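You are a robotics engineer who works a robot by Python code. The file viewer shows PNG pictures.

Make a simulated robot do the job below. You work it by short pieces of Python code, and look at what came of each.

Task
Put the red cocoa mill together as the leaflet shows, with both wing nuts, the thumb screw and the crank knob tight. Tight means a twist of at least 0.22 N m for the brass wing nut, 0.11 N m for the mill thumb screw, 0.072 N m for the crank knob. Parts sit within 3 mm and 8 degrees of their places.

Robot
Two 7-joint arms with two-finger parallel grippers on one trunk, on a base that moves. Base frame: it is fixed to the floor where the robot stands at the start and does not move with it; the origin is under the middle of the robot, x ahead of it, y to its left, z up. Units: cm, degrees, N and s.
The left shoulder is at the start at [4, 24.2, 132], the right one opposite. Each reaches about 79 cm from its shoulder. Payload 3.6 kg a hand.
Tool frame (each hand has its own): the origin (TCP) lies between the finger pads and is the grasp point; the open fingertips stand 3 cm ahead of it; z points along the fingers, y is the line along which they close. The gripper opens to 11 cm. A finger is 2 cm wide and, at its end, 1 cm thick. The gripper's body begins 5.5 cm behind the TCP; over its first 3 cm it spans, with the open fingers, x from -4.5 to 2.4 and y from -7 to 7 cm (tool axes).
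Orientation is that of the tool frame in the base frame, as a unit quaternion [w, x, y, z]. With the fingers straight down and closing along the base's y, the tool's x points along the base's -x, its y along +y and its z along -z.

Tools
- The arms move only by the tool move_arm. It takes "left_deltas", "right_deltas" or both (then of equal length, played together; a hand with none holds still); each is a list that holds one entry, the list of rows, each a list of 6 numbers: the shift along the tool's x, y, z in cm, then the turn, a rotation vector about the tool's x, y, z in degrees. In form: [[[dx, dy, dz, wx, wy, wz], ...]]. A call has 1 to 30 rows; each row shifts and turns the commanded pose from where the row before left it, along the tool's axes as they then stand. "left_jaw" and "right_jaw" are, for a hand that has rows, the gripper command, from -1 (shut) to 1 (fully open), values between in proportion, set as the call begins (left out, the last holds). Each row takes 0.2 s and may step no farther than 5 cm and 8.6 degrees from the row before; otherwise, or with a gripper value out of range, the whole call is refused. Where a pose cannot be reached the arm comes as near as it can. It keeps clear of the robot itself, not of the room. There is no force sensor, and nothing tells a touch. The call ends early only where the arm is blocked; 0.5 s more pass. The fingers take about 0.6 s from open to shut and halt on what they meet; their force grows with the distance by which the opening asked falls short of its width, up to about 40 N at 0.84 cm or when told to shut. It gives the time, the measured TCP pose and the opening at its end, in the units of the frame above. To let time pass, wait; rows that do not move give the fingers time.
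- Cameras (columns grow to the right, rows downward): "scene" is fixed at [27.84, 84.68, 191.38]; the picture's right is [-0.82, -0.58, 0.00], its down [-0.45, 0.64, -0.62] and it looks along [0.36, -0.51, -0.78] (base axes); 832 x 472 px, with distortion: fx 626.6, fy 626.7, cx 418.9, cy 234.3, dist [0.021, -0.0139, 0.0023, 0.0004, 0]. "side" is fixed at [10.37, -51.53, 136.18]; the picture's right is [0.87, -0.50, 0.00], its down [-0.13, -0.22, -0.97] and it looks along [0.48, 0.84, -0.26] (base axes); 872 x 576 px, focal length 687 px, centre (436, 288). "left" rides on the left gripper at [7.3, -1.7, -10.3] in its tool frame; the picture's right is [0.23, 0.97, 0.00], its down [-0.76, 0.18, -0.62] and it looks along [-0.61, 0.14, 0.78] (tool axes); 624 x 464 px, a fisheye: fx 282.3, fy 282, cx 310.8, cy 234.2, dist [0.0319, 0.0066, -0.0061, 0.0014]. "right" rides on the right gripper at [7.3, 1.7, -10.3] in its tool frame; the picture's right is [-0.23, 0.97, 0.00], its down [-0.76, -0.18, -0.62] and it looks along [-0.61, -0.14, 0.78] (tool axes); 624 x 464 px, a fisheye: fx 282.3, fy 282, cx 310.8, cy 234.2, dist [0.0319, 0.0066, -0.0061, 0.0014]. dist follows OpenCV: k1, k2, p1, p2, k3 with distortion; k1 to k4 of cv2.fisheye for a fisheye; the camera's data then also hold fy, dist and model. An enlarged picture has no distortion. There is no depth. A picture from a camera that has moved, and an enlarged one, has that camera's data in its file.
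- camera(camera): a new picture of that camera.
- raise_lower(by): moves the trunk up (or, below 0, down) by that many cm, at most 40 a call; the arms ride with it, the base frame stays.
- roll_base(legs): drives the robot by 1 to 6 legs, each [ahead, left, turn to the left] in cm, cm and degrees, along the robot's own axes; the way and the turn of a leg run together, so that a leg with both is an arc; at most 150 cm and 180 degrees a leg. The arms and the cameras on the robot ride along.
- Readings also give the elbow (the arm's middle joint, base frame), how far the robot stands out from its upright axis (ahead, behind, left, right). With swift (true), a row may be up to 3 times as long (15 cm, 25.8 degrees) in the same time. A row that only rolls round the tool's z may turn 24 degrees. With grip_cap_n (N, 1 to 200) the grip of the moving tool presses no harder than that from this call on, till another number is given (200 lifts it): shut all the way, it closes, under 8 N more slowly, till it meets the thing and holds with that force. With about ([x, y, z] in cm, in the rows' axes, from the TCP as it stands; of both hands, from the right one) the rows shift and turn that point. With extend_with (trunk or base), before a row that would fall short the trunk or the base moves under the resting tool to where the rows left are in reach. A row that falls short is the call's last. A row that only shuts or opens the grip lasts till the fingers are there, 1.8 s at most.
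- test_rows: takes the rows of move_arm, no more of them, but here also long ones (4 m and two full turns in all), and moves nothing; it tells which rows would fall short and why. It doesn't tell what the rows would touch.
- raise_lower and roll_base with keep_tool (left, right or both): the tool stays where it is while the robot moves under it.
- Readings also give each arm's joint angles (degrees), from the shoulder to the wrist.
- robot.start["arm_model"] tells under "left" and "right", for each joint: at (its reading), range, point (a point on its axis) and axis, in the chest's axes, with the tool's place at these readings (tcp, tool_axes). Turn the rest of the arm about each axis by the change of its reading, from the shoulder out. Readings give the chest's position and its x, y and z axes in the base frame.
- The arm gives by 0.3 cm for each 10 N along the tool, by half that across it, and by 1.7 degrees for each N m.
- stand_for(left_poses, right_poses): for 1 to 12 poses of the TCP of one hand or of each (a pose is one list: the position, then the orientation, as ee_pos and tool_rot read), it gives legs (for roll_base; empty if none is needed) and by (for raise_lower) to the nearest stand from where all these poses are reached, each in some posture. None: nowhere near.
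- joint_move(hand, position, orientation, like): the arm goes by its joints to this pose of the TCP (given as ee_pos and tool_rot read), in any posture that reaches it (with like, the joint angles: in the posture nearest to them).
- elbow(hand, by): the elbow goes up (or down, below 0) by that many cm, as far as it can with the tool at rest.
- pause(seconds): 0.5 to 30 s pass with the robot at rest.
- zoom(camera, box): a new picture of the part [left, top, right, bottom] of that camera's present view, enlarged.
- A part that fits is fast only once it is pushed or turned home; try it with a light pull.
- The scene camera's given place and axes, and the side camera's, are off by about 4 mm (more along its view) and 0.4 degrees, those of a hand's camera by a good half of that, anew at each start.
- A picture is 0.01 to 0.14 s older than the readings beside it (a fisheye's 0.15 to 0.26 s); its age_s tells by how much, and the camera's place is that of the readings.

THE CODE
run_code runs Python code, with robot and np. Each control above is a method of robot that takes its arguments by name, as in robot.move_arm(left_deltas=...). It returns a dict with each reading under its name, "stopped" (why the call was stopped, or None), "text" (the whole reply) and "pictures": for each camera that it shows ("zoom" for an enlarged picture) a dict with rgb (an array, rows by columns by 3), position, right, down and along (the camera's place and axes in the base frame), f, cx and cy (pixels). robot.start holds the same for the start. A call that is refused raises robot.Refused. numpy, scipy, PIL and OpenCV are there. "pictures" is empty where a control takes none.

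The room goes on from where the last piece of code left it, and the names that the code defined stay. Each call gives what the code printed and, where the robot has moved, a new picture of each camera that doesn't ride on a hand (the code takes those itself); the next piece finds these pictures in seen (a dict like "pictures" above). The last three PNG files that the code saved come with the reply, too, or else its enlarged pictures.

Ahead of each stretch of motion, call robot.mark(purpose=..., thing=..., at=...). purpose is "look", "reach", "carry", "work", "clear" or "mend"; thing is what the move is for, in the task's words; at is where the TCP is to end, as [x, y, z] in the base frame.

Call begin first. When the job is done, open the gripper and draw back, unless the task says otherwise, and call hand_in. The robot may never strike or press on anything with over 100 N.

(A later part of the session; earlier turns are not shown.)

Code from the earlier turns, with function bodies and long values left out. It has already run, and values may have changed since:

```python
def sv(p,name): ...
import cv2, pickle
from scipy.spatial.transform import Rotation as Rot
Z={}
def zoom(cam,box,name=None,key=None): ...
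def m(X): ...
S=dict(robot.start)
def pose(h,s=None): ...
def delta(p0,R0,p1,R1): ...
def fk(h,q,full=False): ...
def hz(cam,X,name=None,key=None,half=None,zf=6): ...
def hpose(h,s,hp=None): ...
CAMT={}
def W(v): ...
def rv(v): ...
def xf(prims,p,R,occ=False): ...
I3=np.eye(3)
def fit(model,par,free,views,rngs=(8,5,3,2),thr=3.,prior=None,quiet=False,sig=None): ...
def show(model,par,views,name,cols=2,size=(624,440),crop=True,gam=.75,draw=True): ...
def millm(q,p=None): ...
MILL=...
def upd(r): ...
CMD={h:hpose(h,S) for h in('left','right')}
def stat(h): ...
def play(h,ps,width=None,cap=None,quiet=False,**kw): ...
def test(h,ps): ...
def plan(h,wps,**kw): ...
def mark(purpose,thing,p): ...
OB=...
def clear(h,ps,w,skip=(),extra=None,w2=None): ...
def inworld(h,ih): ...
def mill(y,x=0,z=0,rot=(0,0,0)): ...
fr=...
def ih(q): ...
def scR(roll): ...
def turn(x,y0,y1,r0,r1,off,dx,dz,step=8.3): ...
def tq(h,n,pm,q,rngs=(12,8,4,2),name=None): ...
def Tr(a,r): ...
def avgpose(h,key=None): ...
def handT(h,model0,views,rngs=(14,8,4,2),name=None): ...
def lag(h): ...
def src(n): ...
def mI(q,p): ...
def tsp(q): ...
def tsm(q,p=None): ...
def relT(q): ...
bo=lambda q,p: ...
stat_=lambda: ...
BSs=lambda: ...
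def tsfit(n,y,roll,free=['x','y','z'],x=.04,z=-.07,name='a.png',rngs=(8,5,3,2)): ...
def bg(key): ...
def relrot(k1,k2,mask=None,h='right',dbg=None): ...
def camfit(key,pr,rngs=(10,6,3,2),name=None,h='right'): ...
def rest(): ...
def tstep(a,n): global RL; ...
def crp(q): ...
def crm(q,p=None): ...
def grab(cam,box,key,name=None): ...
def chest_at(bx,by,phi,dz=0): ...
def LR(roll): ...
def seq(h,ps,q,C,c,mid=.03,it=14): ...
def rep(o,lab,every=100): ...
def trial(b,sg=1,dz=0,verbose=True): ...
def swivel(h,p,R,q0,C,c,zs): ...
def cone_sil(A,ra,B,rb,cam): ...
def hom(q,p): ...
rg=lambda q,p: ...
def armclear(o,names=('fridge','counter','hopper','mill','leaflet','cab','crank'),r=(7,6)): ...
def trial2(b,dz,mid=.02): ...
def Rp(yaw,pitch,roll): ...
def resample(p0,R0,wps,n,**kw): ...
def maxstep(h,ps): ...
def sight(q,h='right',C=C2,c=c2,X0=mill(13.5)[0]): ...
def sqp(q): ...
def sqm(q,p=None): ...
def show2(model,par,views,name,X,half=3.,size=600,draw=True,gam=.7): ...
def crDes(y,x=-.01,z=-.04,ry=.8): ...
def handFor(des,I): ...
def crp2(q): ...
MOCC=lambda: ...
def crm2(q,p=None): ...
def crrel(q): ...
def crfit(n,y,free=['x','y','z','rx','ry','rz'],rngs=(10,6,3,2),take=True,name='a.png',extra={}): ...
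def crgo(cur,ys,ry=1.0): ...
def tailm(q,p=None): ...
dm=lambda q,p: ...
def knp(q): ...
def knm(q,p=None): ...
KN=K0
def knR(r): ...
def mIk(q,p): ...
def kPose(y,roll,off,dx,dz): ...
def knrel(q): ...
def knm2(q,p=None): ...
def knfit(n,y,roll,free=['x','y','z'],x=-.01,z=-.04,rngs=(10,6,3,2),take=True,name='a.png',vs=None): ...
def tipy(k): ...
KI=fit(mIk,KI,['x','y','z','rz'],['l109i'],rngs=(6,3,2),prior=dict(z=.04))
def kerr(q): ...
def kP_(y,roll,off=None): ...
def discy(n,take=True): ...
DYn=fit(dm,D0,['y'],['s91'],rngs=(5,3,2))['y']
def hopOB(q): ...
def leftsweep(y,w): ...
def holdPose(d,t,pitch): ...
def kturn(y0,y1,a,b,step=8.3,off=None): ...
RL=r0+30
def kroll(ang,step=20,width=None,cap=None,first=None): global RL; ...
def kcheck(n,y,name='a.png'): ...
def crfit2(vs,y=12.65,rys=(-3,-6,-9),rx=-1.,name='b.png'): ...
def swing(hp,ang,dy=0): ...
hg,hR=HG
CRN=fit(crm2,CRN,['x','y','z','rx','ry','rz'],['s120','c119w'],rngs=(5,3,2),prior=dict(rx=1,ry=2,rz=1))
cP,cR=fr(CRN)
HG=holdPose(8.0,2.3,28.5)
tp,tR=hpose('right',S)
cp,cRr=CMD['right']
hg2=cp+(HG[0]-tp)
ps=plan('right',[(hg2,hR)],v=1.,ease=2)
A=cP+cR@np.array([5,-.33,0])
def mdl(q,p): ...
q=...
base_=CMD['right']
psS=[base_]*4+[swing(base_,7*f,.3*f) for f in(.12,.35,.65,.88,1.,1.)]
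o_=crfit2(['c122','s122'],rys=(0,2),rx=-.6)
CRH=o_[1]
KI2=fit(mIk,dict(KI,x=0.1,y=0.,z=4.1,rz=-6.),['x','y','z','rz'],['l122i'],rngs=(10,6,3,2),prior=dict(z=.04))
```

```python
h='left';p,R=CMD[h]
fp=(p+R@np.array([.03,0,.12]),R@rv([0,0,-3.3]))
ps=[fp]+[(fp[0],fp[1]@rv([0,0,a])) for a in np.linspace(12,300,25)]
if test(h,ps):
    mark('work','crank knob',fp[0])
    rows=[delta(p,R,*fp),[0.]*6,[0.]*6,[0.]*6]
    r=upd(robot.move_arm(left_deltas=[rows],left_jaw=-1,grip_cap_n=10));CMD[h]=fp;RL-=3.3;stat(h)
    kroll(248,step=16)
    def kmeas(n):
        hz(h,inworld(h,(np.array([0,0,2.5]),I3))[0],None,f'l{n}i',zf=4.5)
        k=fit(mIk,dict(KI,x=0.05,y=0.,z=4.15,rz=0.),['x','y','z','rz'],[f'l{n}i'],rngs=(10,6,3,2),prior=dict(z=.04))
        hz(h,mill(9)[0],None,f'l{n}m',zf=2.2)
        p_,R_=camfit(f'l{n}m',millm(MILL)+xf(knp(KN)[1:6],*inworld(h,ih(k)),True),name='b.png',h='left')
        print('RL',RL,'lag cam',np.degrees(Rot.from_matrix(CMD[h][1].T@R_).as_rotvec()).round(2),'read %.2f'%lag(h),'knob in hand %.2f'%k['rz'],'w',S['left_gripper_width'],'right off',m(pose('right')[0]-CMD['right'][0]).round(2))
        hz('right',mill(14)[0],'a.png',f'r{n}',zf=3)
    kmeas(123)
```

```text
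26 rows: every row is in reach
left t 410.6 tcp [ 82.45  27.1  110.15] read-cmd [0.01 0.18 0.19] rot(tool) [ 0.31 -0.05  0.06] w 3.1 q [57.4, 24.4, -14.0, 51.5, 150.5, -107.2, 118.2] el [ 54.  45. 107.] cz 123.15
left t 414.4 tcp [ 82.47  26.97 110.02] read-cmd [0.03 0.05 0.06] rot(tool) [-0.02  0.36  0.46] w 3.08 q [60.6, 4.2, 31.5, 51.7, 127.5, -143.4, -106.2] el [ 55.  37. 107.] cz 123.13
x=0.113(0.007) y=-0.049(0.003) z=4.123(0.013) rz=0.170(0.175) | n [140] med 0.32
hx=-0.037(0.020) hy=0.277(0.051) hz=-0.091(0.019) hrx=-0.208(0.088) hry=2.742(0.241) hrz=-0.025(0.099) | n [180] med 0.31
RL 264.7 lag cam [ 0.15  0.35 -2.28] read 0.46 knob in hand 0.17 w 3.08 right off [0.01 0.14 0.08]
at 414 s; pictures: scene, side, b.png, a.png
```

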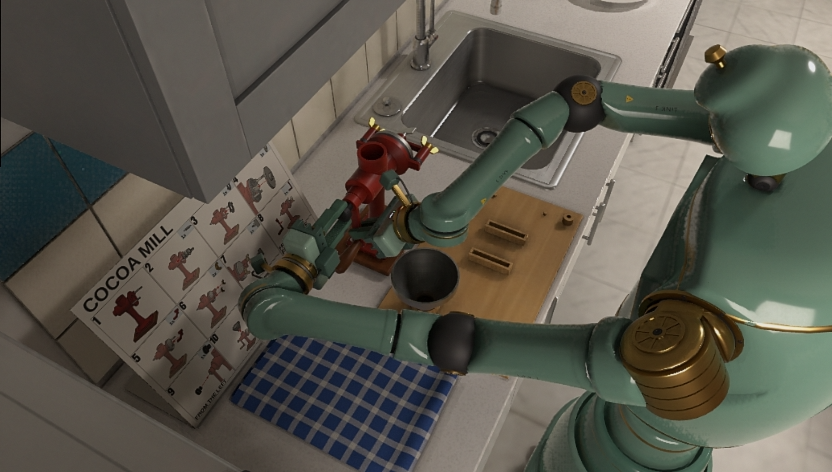

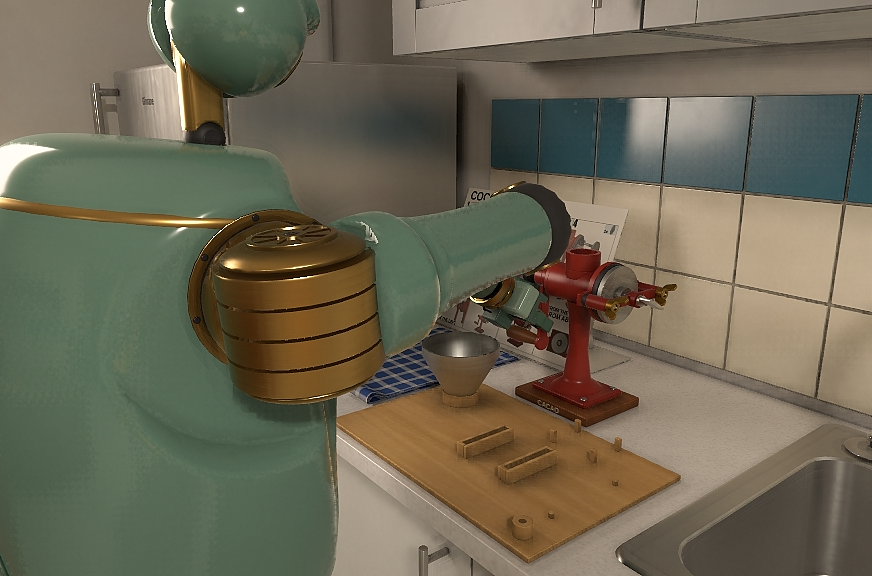

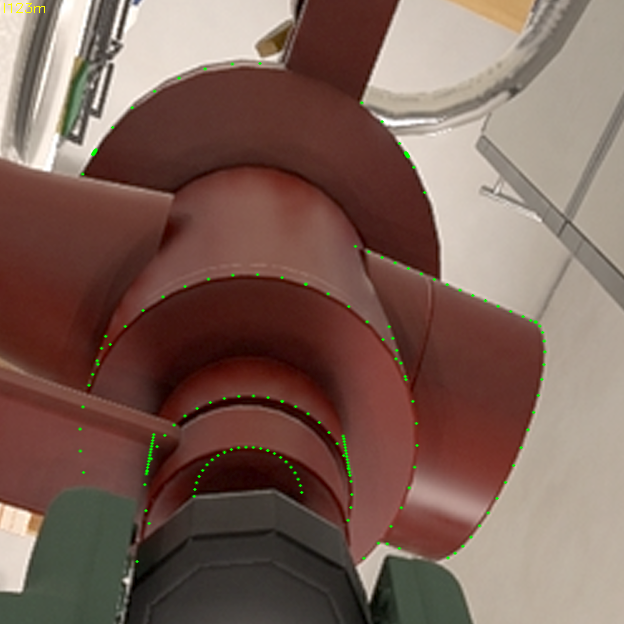

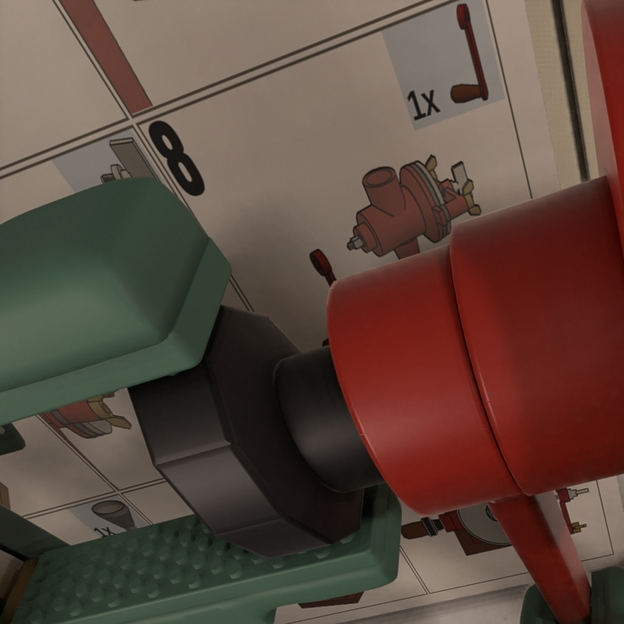

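```python
rest();kmeas(123);bgk=grab('left',[130,20,490,290],'l123b','c.png')
```

```text
x=0.115(0.008) y=-0.046(0.003) z=4.120(0.014) rz=0.148(0.187) | n [139] med 0.41
hx=-0.041(0.019) hy=0.254(0.048) hz=-0.089(0.017) hrx=0.070(0.085) hry=0.260(0.233) hrz=-0.003(0.098) | n [190] med 0.27
RL 264.7 lag cam [0.09 0.37 0.22] read 0.46 knob in hand 0.15 w 3.08 right off [0.01 0.14 0.08]
at 415 s; pictures: scene, side, b.png, a.png, c.png
```

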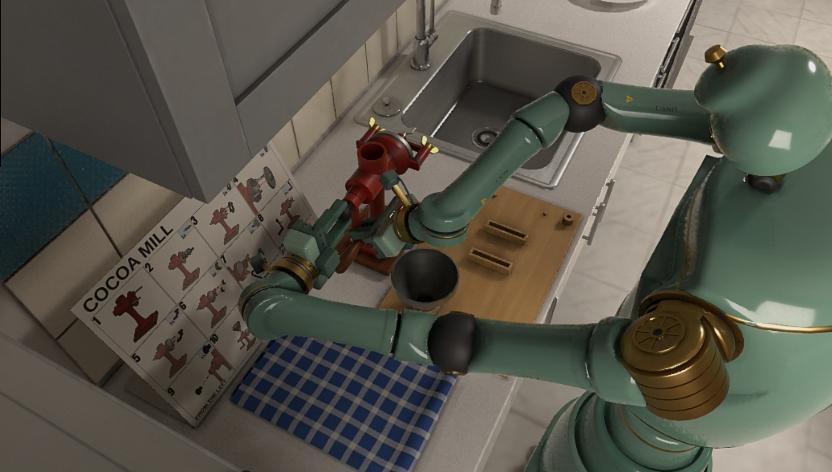

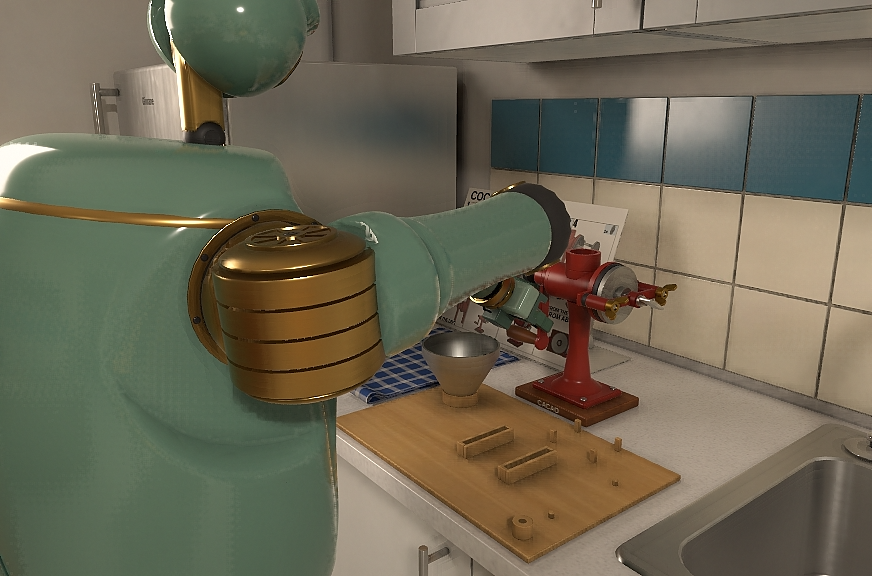

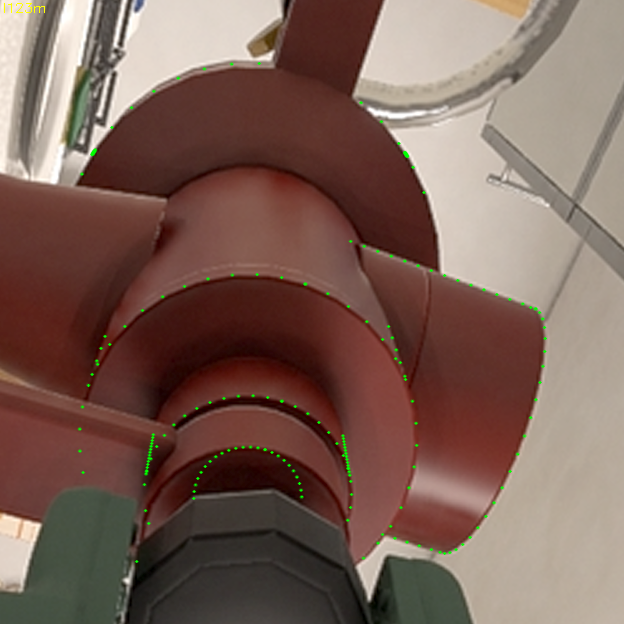

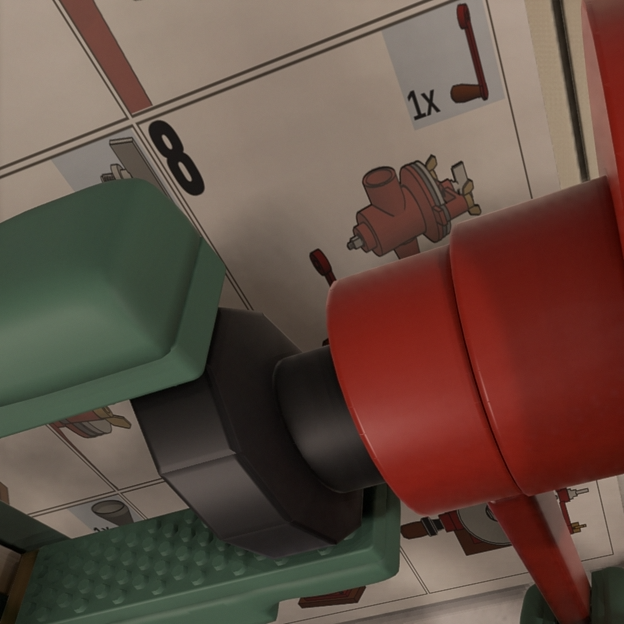

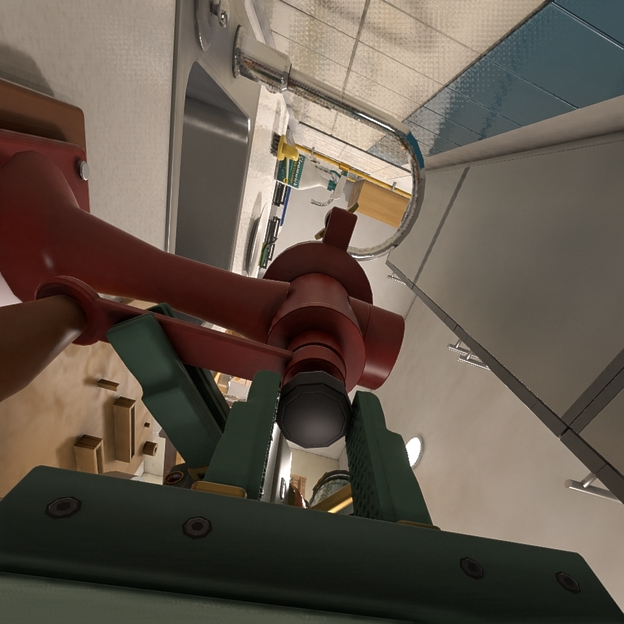

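```python
hz('right',mill(9)[0],None,'r123m',zf=1.6)
def flow(k1,k2,box):
    g=lambda p:cv2.cvtColor(p['rgb'],cv2.COLOR_RGB2GRAY).astype(np.float32)
    A,B=g(Z[k1]),g(Z[k2]);l,t,r,b=box;Wm=np.eye(2,3,dtype=np.float32)
    Wm[0,2]=l;Wm[1,2]=t
    try: cc,Wm=cv2.findTransformECC(A[t:b,l:r],B,Wm,cv2.MOTION_TRANSLATION,(3,100,1e-6),None,5)
    except cv2.error: return None
    return (Wm[:,2]-[l,t]).round(2)
def rgrab(key):
    robot.camera(camera='right');q=zoom('right',[190,60,398,268],None,key);q['S']={k:v for k,v in S.items() if k not in('pictures','arm_model','text')};return q
rgrab('rr0');sv(Z['rr0'],'c.png')
def kstep(a,n):
    kroll(a,step=4);rest();kmeas(n);rgrab(f'rr{n}')
    print('right picture shift',[flow('rr0',f'rr{n}',b) for b in BOXES])
BOXES=[(420,60,600,260),(20,380,160,520)]
kstep(12,124);sv(Z['rr124'],'c.png')
```

```text
left t 415.9 tcp [ 82.47  26.97 110.02] read-cmd [0.03 0.05 0.06] rot(tool) [-0.01  0.21 -0.  ] w 3.08 q [60.0, 5.1, 29.1, 51.8, 128.1, -140.8, -119.3] el [ 55.  37. 107.] cz 123.11
x=0.094(0.012) y=-0.039(0.005) z=4.158(0.017) rz=0.067(0.175) | n [141] med 0.38
hx=-0.029(0.021) hy=0.326(0.050) hz=-0.129(0.018) hrx=-0.084(0.086) hry=0.130(0.223) hrz=0.213(0.104) | n [194] med 0.30
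RL 276.7 lag cam [-0.06  0.43 -0.14] read -0.00 knob in hand 0.07 w 3.08 right off [0.01 0.14 0.08]
right picture shift [array([-0.63, -0.06]), array([ 0.02, -0.3 ])]
at 416 s; pictures: scene, side, b.png, a.png, c.png
```

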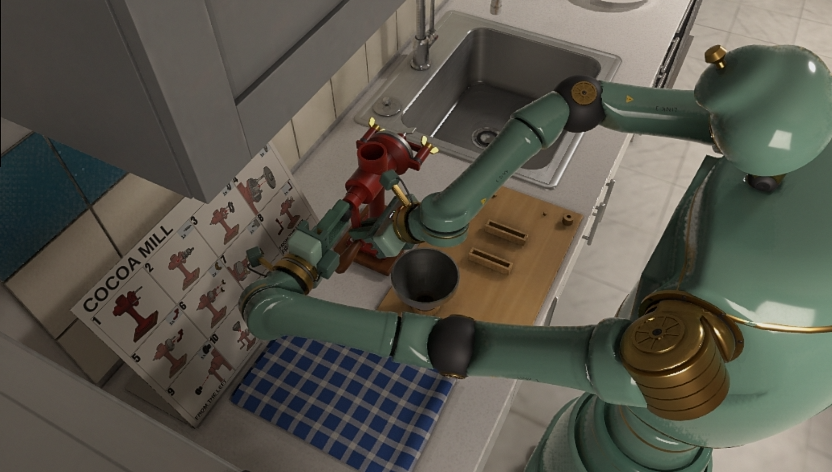

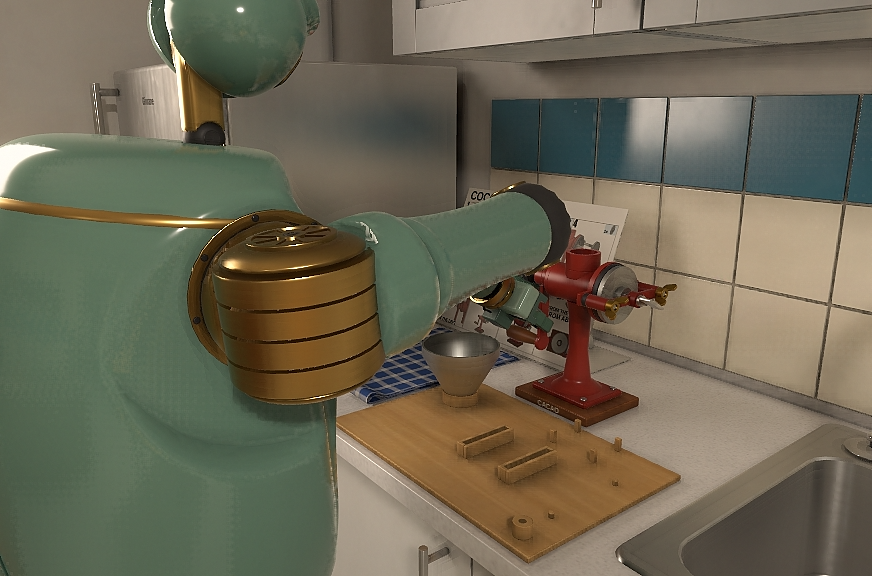

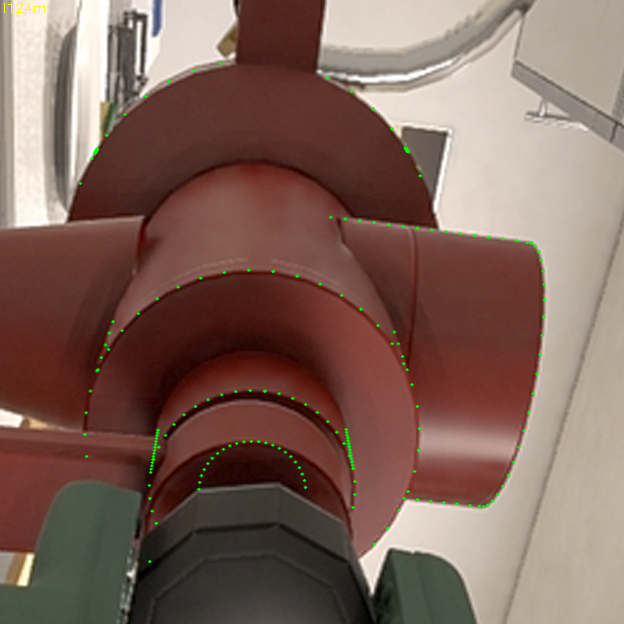

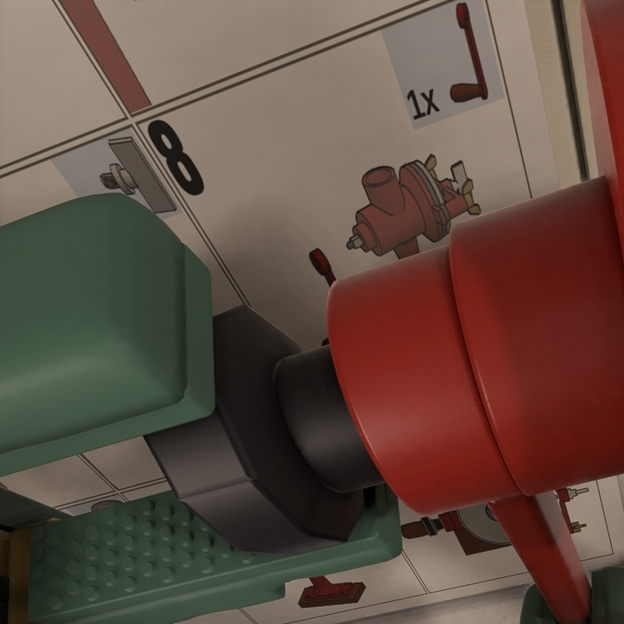

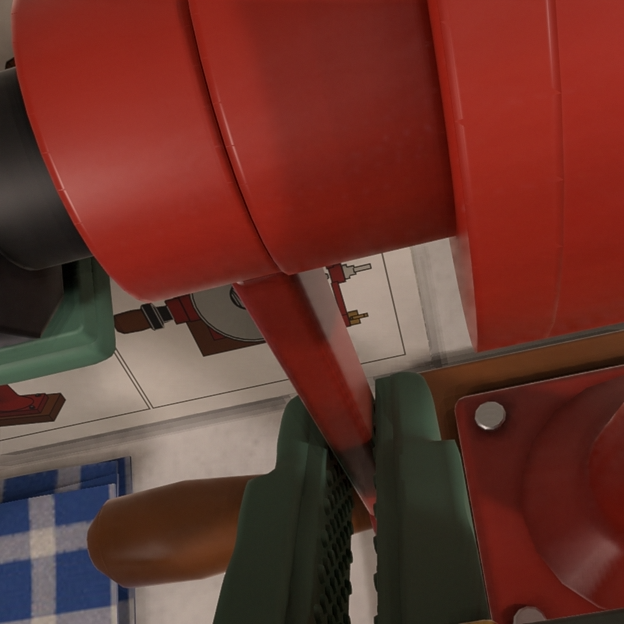

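```python
BOXES=[(420,150,600,360),(20,380,160,520),(450,380,620,460)]
kstep(14,125);sv(Z['rr125'],'c.png')
```

```text
left t 417.7 tcp [ 82.45  26.97 110.03] read-cmd [0.01 0.05 0.07] rot(tool) [ 0.05  0.4  -0.33] w 3.08 q [60.0, 4.8, 29.8, 51.8, 127.8, -141.2, -132.8] el [ 55.  37. 107.] cz 123.26
x=0.062(0.008) y=-0.022(0.003) z=4.183(0.016) rz=-0.356(0.180) | n [152] med 0.54
hx=0.024(0.025) hy=0.201(0.061) hz=-0.181(0.016) hrx=-0.764(0.096) hry=1.168(0.272) hrz=-0.482(0.128) | n [181] med 0.36
RL 290.7 lag cam [-0.68  0.15 -1.59] read -0.33 knob in hand -0.36 w 3.08 right off [0.01 0.14 0.08]
right picture shift [array([-0.48, -0.11]), array([0.37, 0.26]), array([0.19, 0.29])]
at 418 s; pictures: scene, side, b.png, a.png, c.png
```

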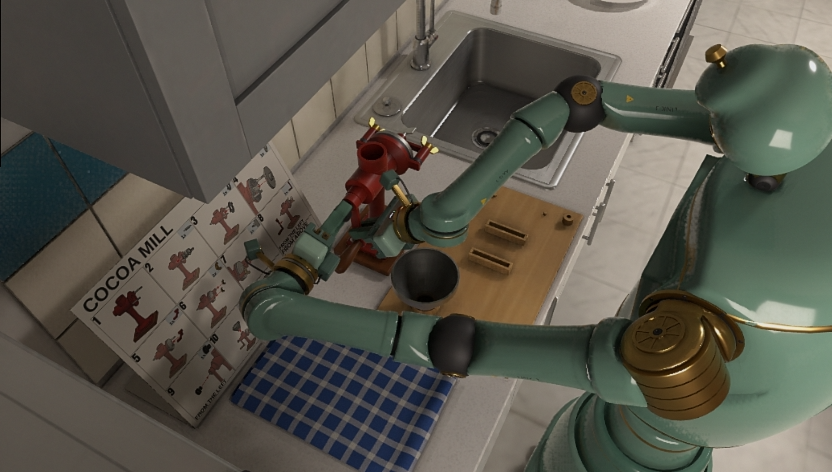

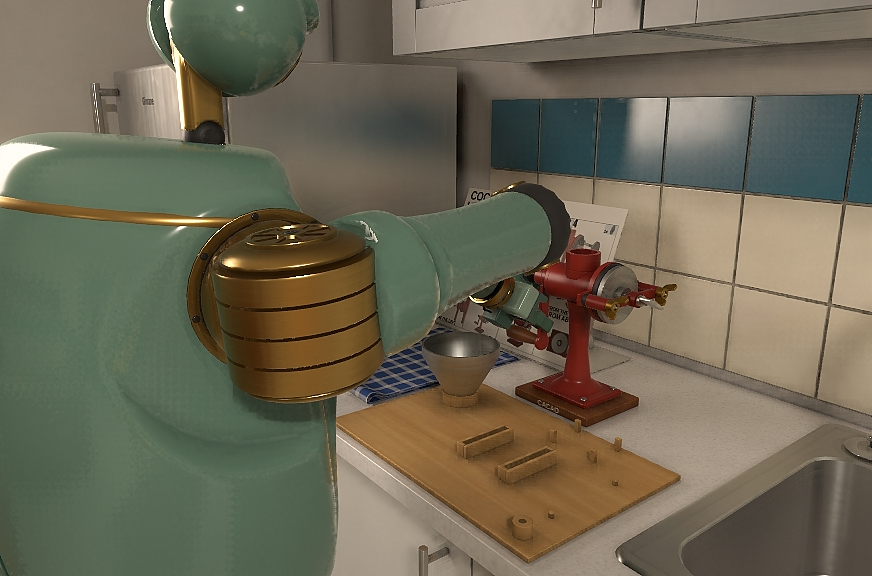

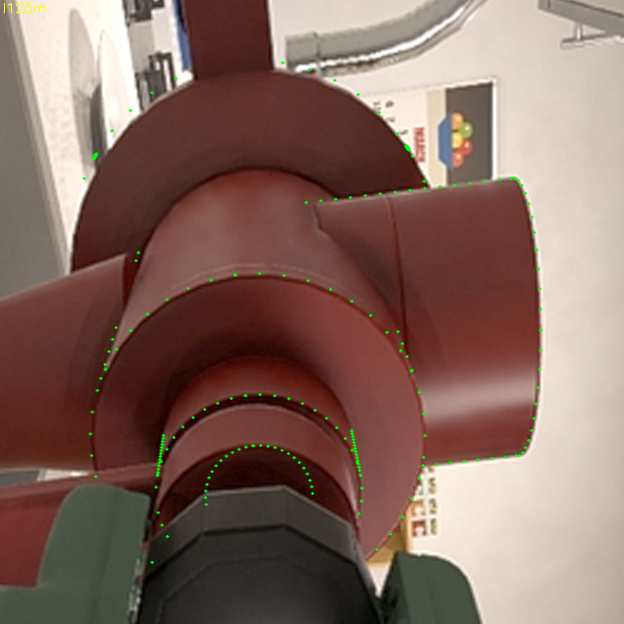

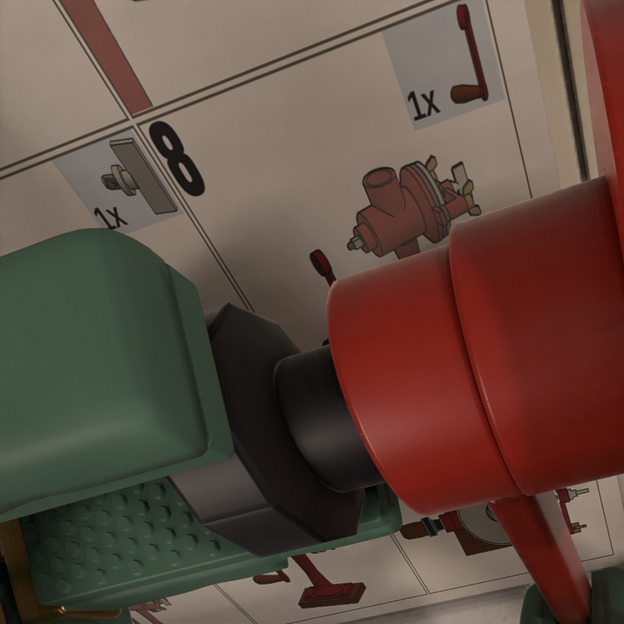

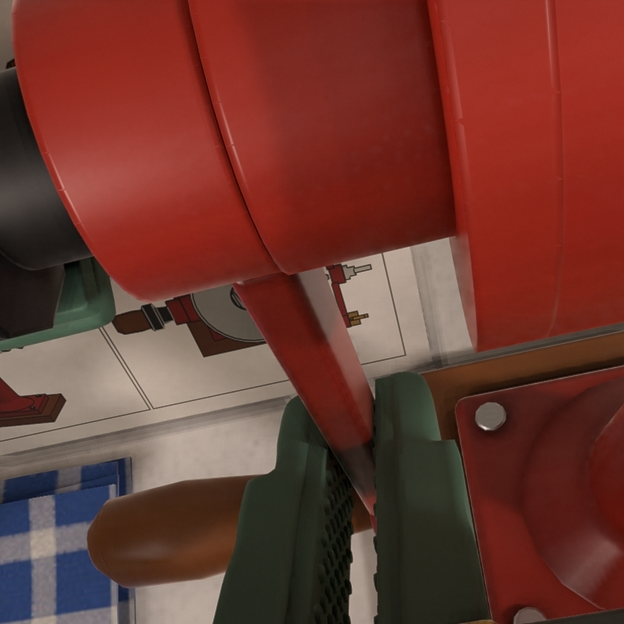

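```python
print('disc',discy(125)-DYn)
show2(None,None,['s91','s118d','s122d','s125d'],'a.png',mill(-3,0,0)[0],1.6,size=400,draw=False,gam=.6)
hz('scene',mill(14)[0],None,'c125',zf=6)
show2(None,None,['c122','c125'],'b.png',mill(14.3)[0],2.2,draw=False,gam=.5)
C=np.array(S['chest axes']).T
for k in('l123m','l124m','l125m'):
    s=Z[k]['S'];Rc={'l123m':264.7,'l124m':276.7,'l125m':290.7}[k];Rcmd=CMD[h][1]@rv([0,0,Rc-RL]);cam_=Z[k]
    A=np.stack([cam_['right'],cam_['down'],cam_['along']],1)
    f=lambda R:np.degrees(Rot.from_matrix(Rcmd.T@R).as_rotvec())[2].round(2)
    print(k,'read',f(pose(h,s)[1]),'fk',f(np.array(s['chest axes']).T@fk(h,s['left_joint angles'])[1]),'camaxes',f(A@CAMT[h][1].T))
```

```text
disc -0.03415274116771716
l123m read 0.46 fk 0.41 camaxes 0.27
l124m read -0.0 fk 0.04 camaxes -0.05
l125m read -0.33 fk -0.29 camaxes -0.38
at 418 s; pictures: a.png, b.png
```

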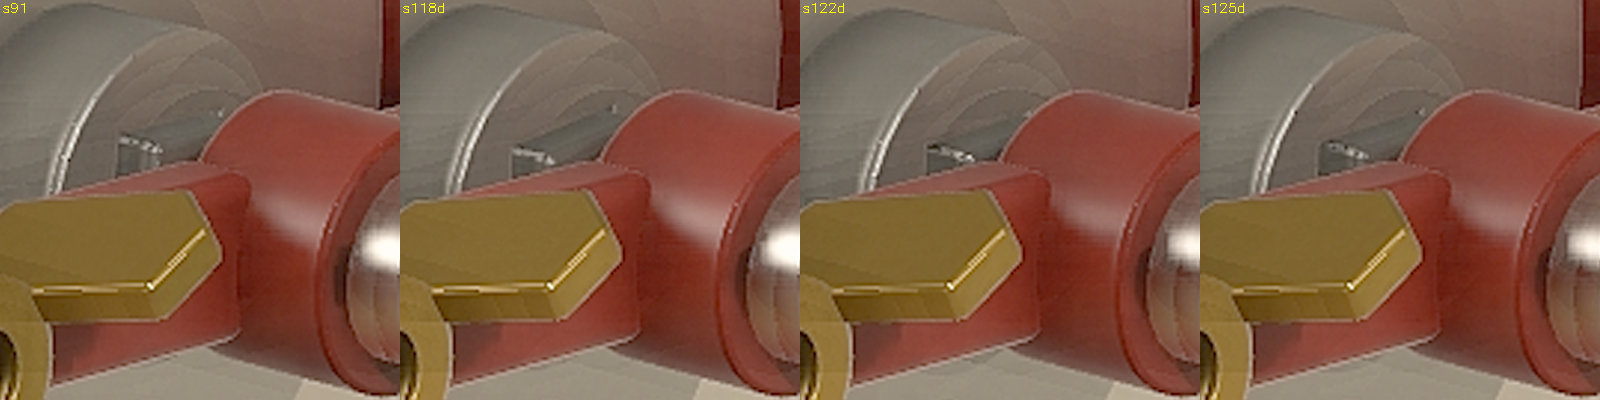

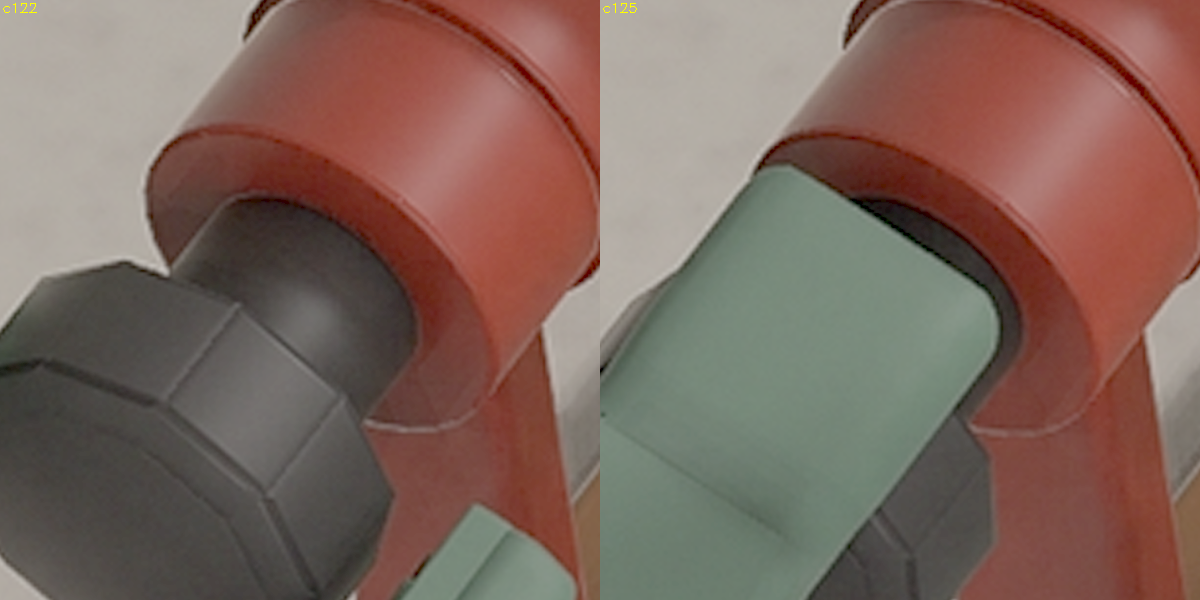

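```python
def lags():
    C=np.array(S['chest axes']).T;f=lambda R:np.degrees(Rot.from_matrix(CMD[h][1].T@R).as_rotvec())[2].round(2)
    print('lag read',f(pose(h)[1]),'fk',f(C@fk(h,S[h+'_joint angles'])[1]))
kstep(10,126);lags();print('disc',discy(126)-DYn)
show2(None,None,['s118d','s122d','s125d','s126d'],'c.png',mill(-3,0,0)[0],1.6,size=400,draw=False,gam=.6)
```

```text
left t 419.3 tcp [ 82.44  26.97 110.04] read-cmd [-0.    0.04  0.08] rot(tool) [ 0.03  0.21 -0.19] w 3.09 q [60.5, 4.1, 31.5, 51.7, 127.4, -143.2, -141.8] el [ 55.  37. 107.] cz 123.25
x=0.115(0.008) y=-0.035(0.002) z=4.165(0.012) rz=-1.135(0.151) | n [183] med 0.45
hx=-0.055(0.020) hy=0.230(0.051) hz=-0.106(0.022) hrx=-0.084(0.117) hry=-0.285(0.230) hrz=0.169(0.107) | n [172] med 0.29
RL 300.7 lag cam [0.19 0.46 0.17] read -0.10 knob in hand -1.14 w 3.13 right off [0.02 0.14 0.07]
right picture shift [array([-0.46,  0.02]), array([0.48, 0.63]), array([0.33, 0.74])]
lag read -0.1 fk -0.04
disc -0.03310512133637289
at 420 s; pictures: scene, side, b.png, a.png, c.png
```

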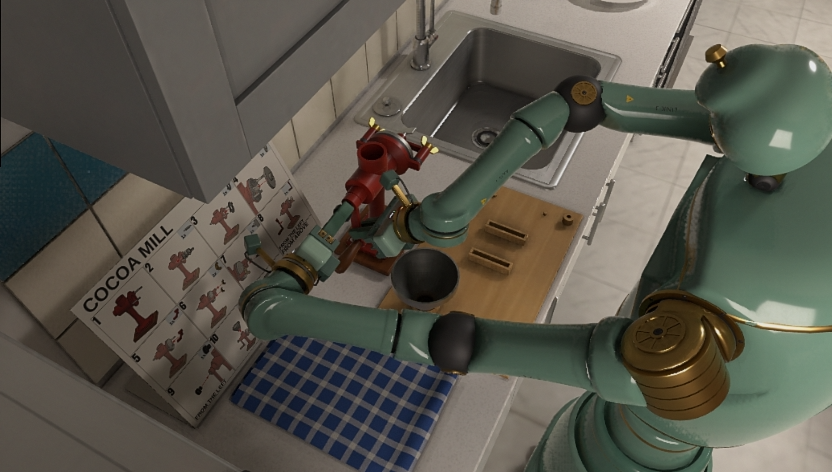

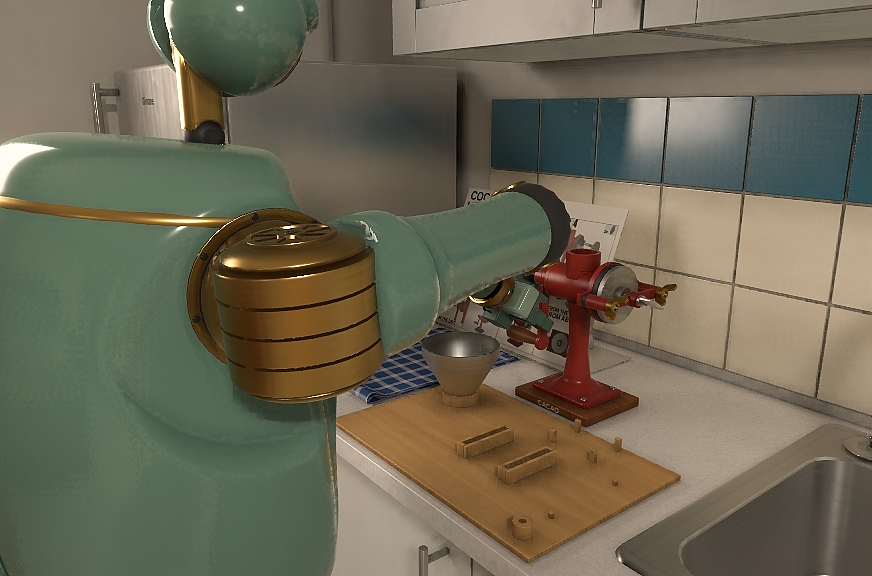

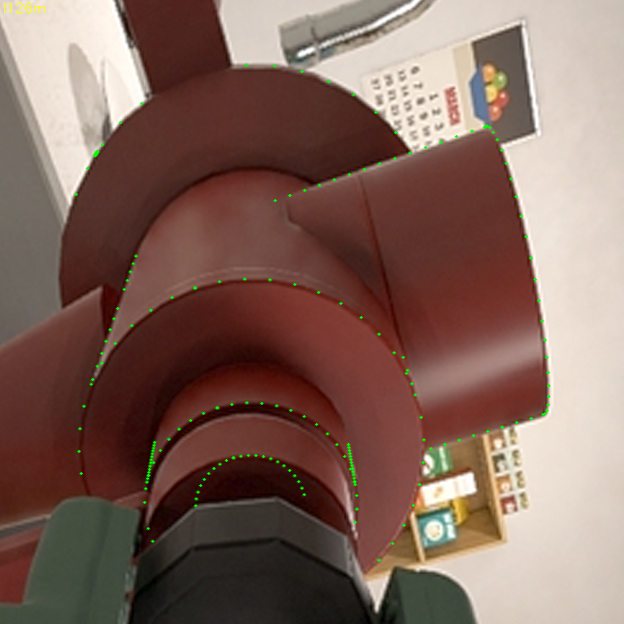

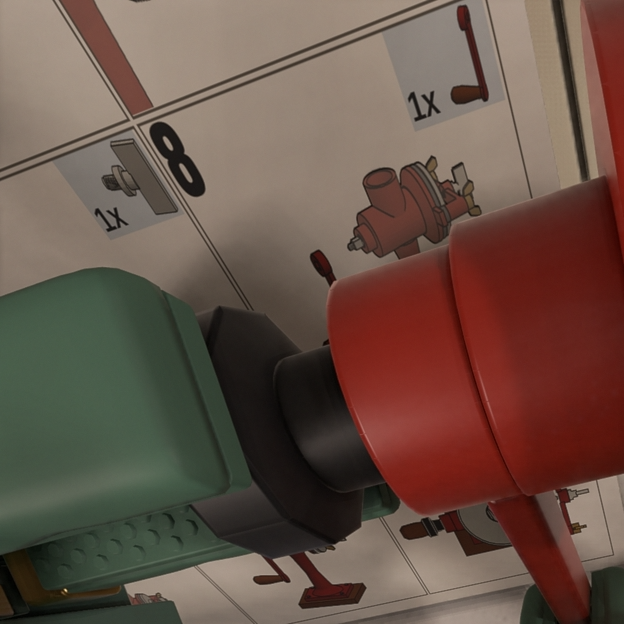

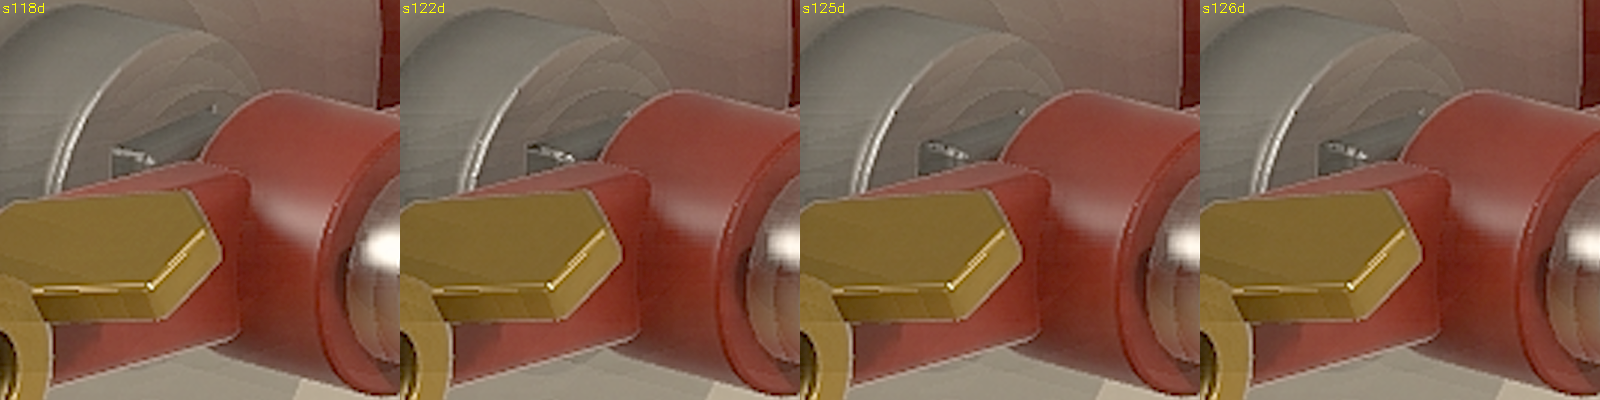

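```python
kroll(5,step=2.5,cap=20);rest();kmeas(127);rgrab('rr127');print([flow('rr0','rr127',b) for b in BOXES]);lags();print('disc',discy(127)-DYn)
show2(None,None,['s122d','s125d','s126d','s127d'],'c.png',mill(-3,0,0)[0],1.6,size=400,draw=False,gam=.6)
```

```text
left t 420.7 tcp [ 82.44  26.97 110.04] read-cmd [-0.    0.04  0.08] rot(tool) [ 0.26  0.32 -0.18] w 3.06 q [60.7, 3.7, 32.5, 51.8, 127.1, -144.2, -146.2] el [ 55.  36. 107.] cz 123.25
x=0.065(0.008) y=-0.020(0.003) z=4.219(0.015) rz=-1.108(0.184) | n [137] med 0.48
hx=-0.054(0.021) hy=0.256(0.056) hz=-0.101(0.023) hrx=-0.064(0.121) hry=-0.298(0.228) hrz=0.100(0.100) | n [178] med 0.36
RL 305.7 lag cam [0.29 0.45 0.45] read 0.16 knob in hand -1.11 w 3.06 right off [0.03 0.14 0.07]
[array([-0.46,  0.14]), array([0.34, 0.98]), array([0.26, 1.15])]
lag read 0.16 fk 0.03
disc -0.03315188793318491
at 421 s; pictures: scene, side, b.png, a.png, c.png
```

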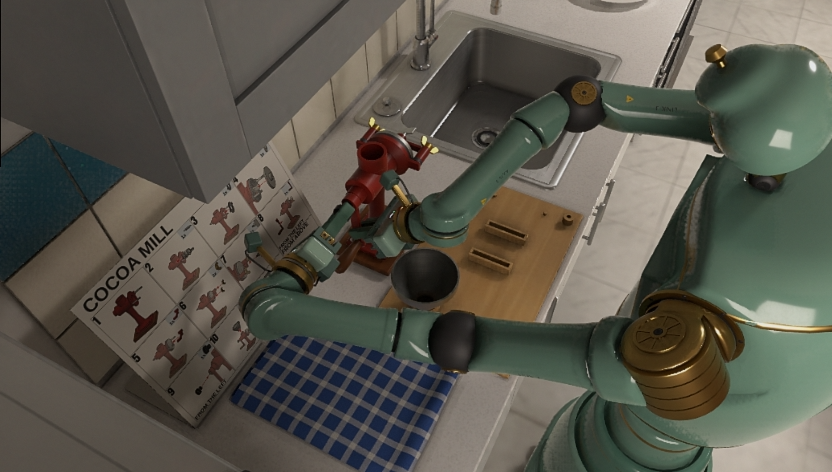

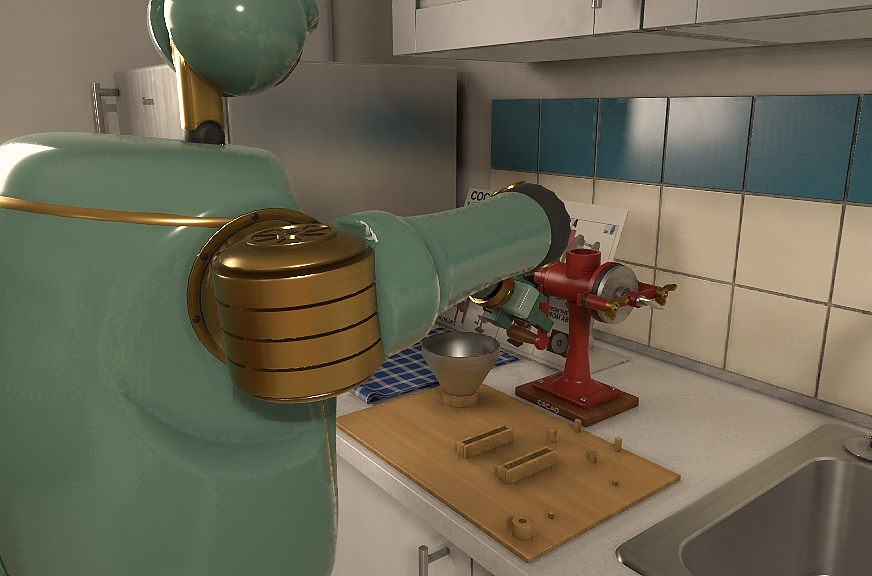

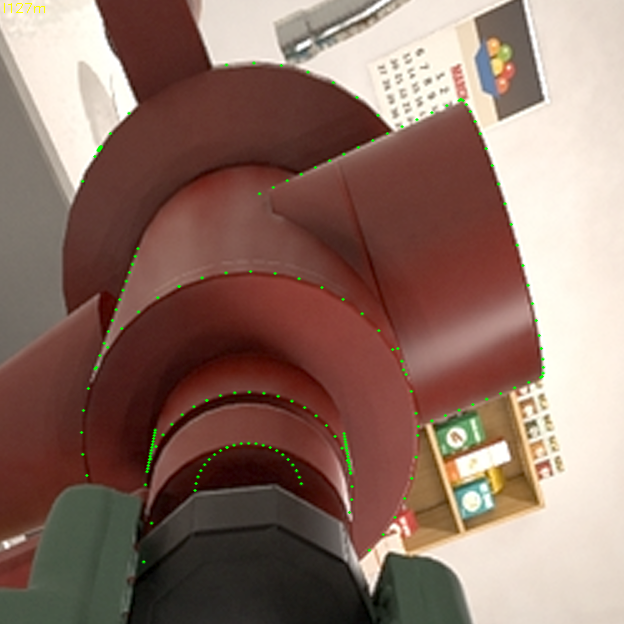

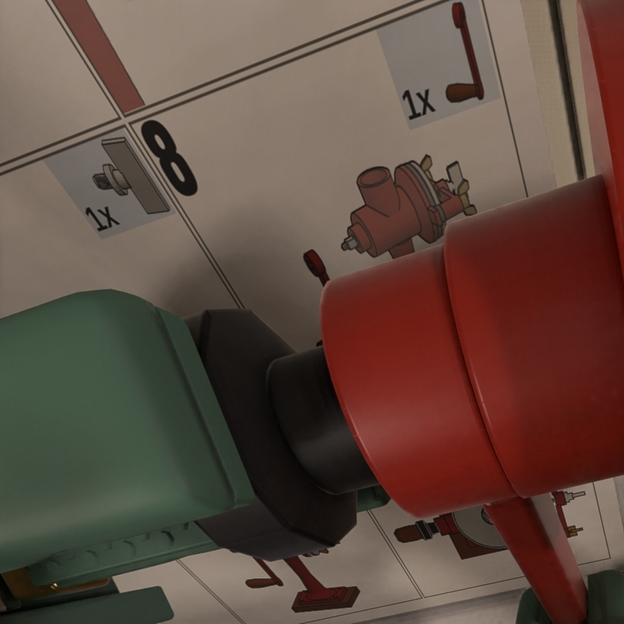

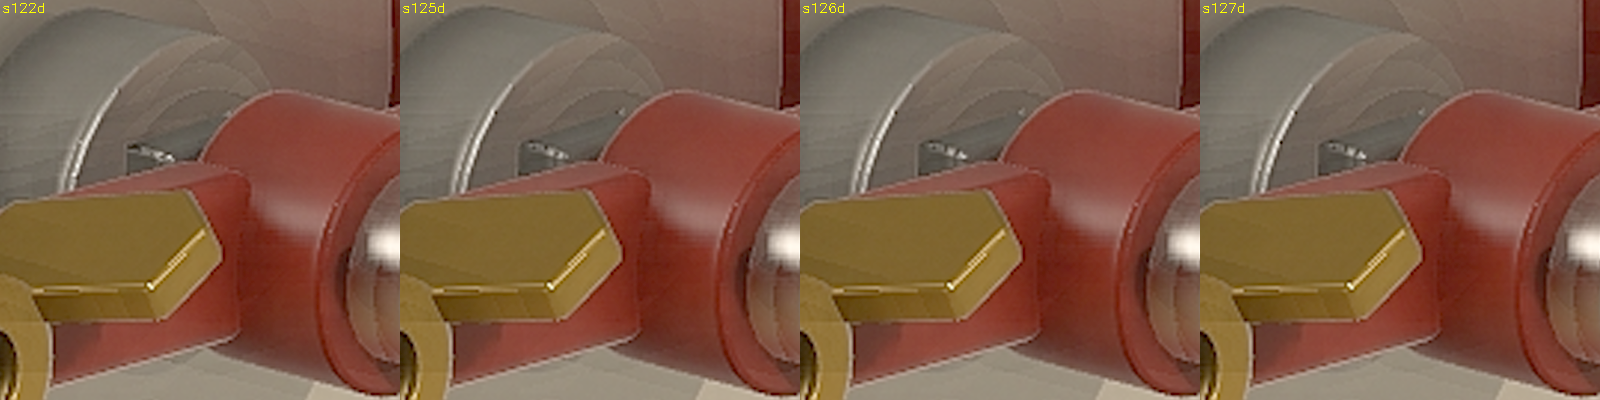

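```python
kroll(10,step=3.4);rest();kmeas(128);rgrab('rr128');print([flow('rr0','rr128',b) for b in BOXES]);lags();print('disc',discy(128)-DYn)
show2(None,None,['s125d','s126d','s127d','s128d'],'c.png',mill(-3,0,0)[0],1.6,size=400,draw=False,gam=.6)
```

```text
left t 422.5 tcp [ 82.43  26.97 110.04] read-cmd [-0.01  0.04  0.08] rot(tool) [ 0.23  0.31 -0.05] w 3.06 q [61.2, 2.9, 34.5, 51.9, 126.6, -146.1, -155.1] el [ 55.  36. 107.] cz 123.25
x=0.064(0.008) y=-0.021(0.003) z=4.221(0.014) rz=-1.207(0.182) | n [137] med 0.42
hx=-0.046(0.021) hy=0.250(0.063) hz=-0.164(0.024) hrx=-0.227(0.135) hry=-0.167(0.224) hrz=0.174(0.107) | n [182] med 0.39
RL 315.7 lag cam [0.1  0.65 0.26] read 0.12 knob in hand -1.21 w 3.06 right off [0.03 0.14 0.07]
[array([-0.44,  0.24]), array([0.5 , 1.42]), array([0.43, 1.6 ])]
lag read 0.12 fk 0.21
disc -0.03337598046609891
at 423 s; pictures: scene, side, b.png, a.png, c.png
```

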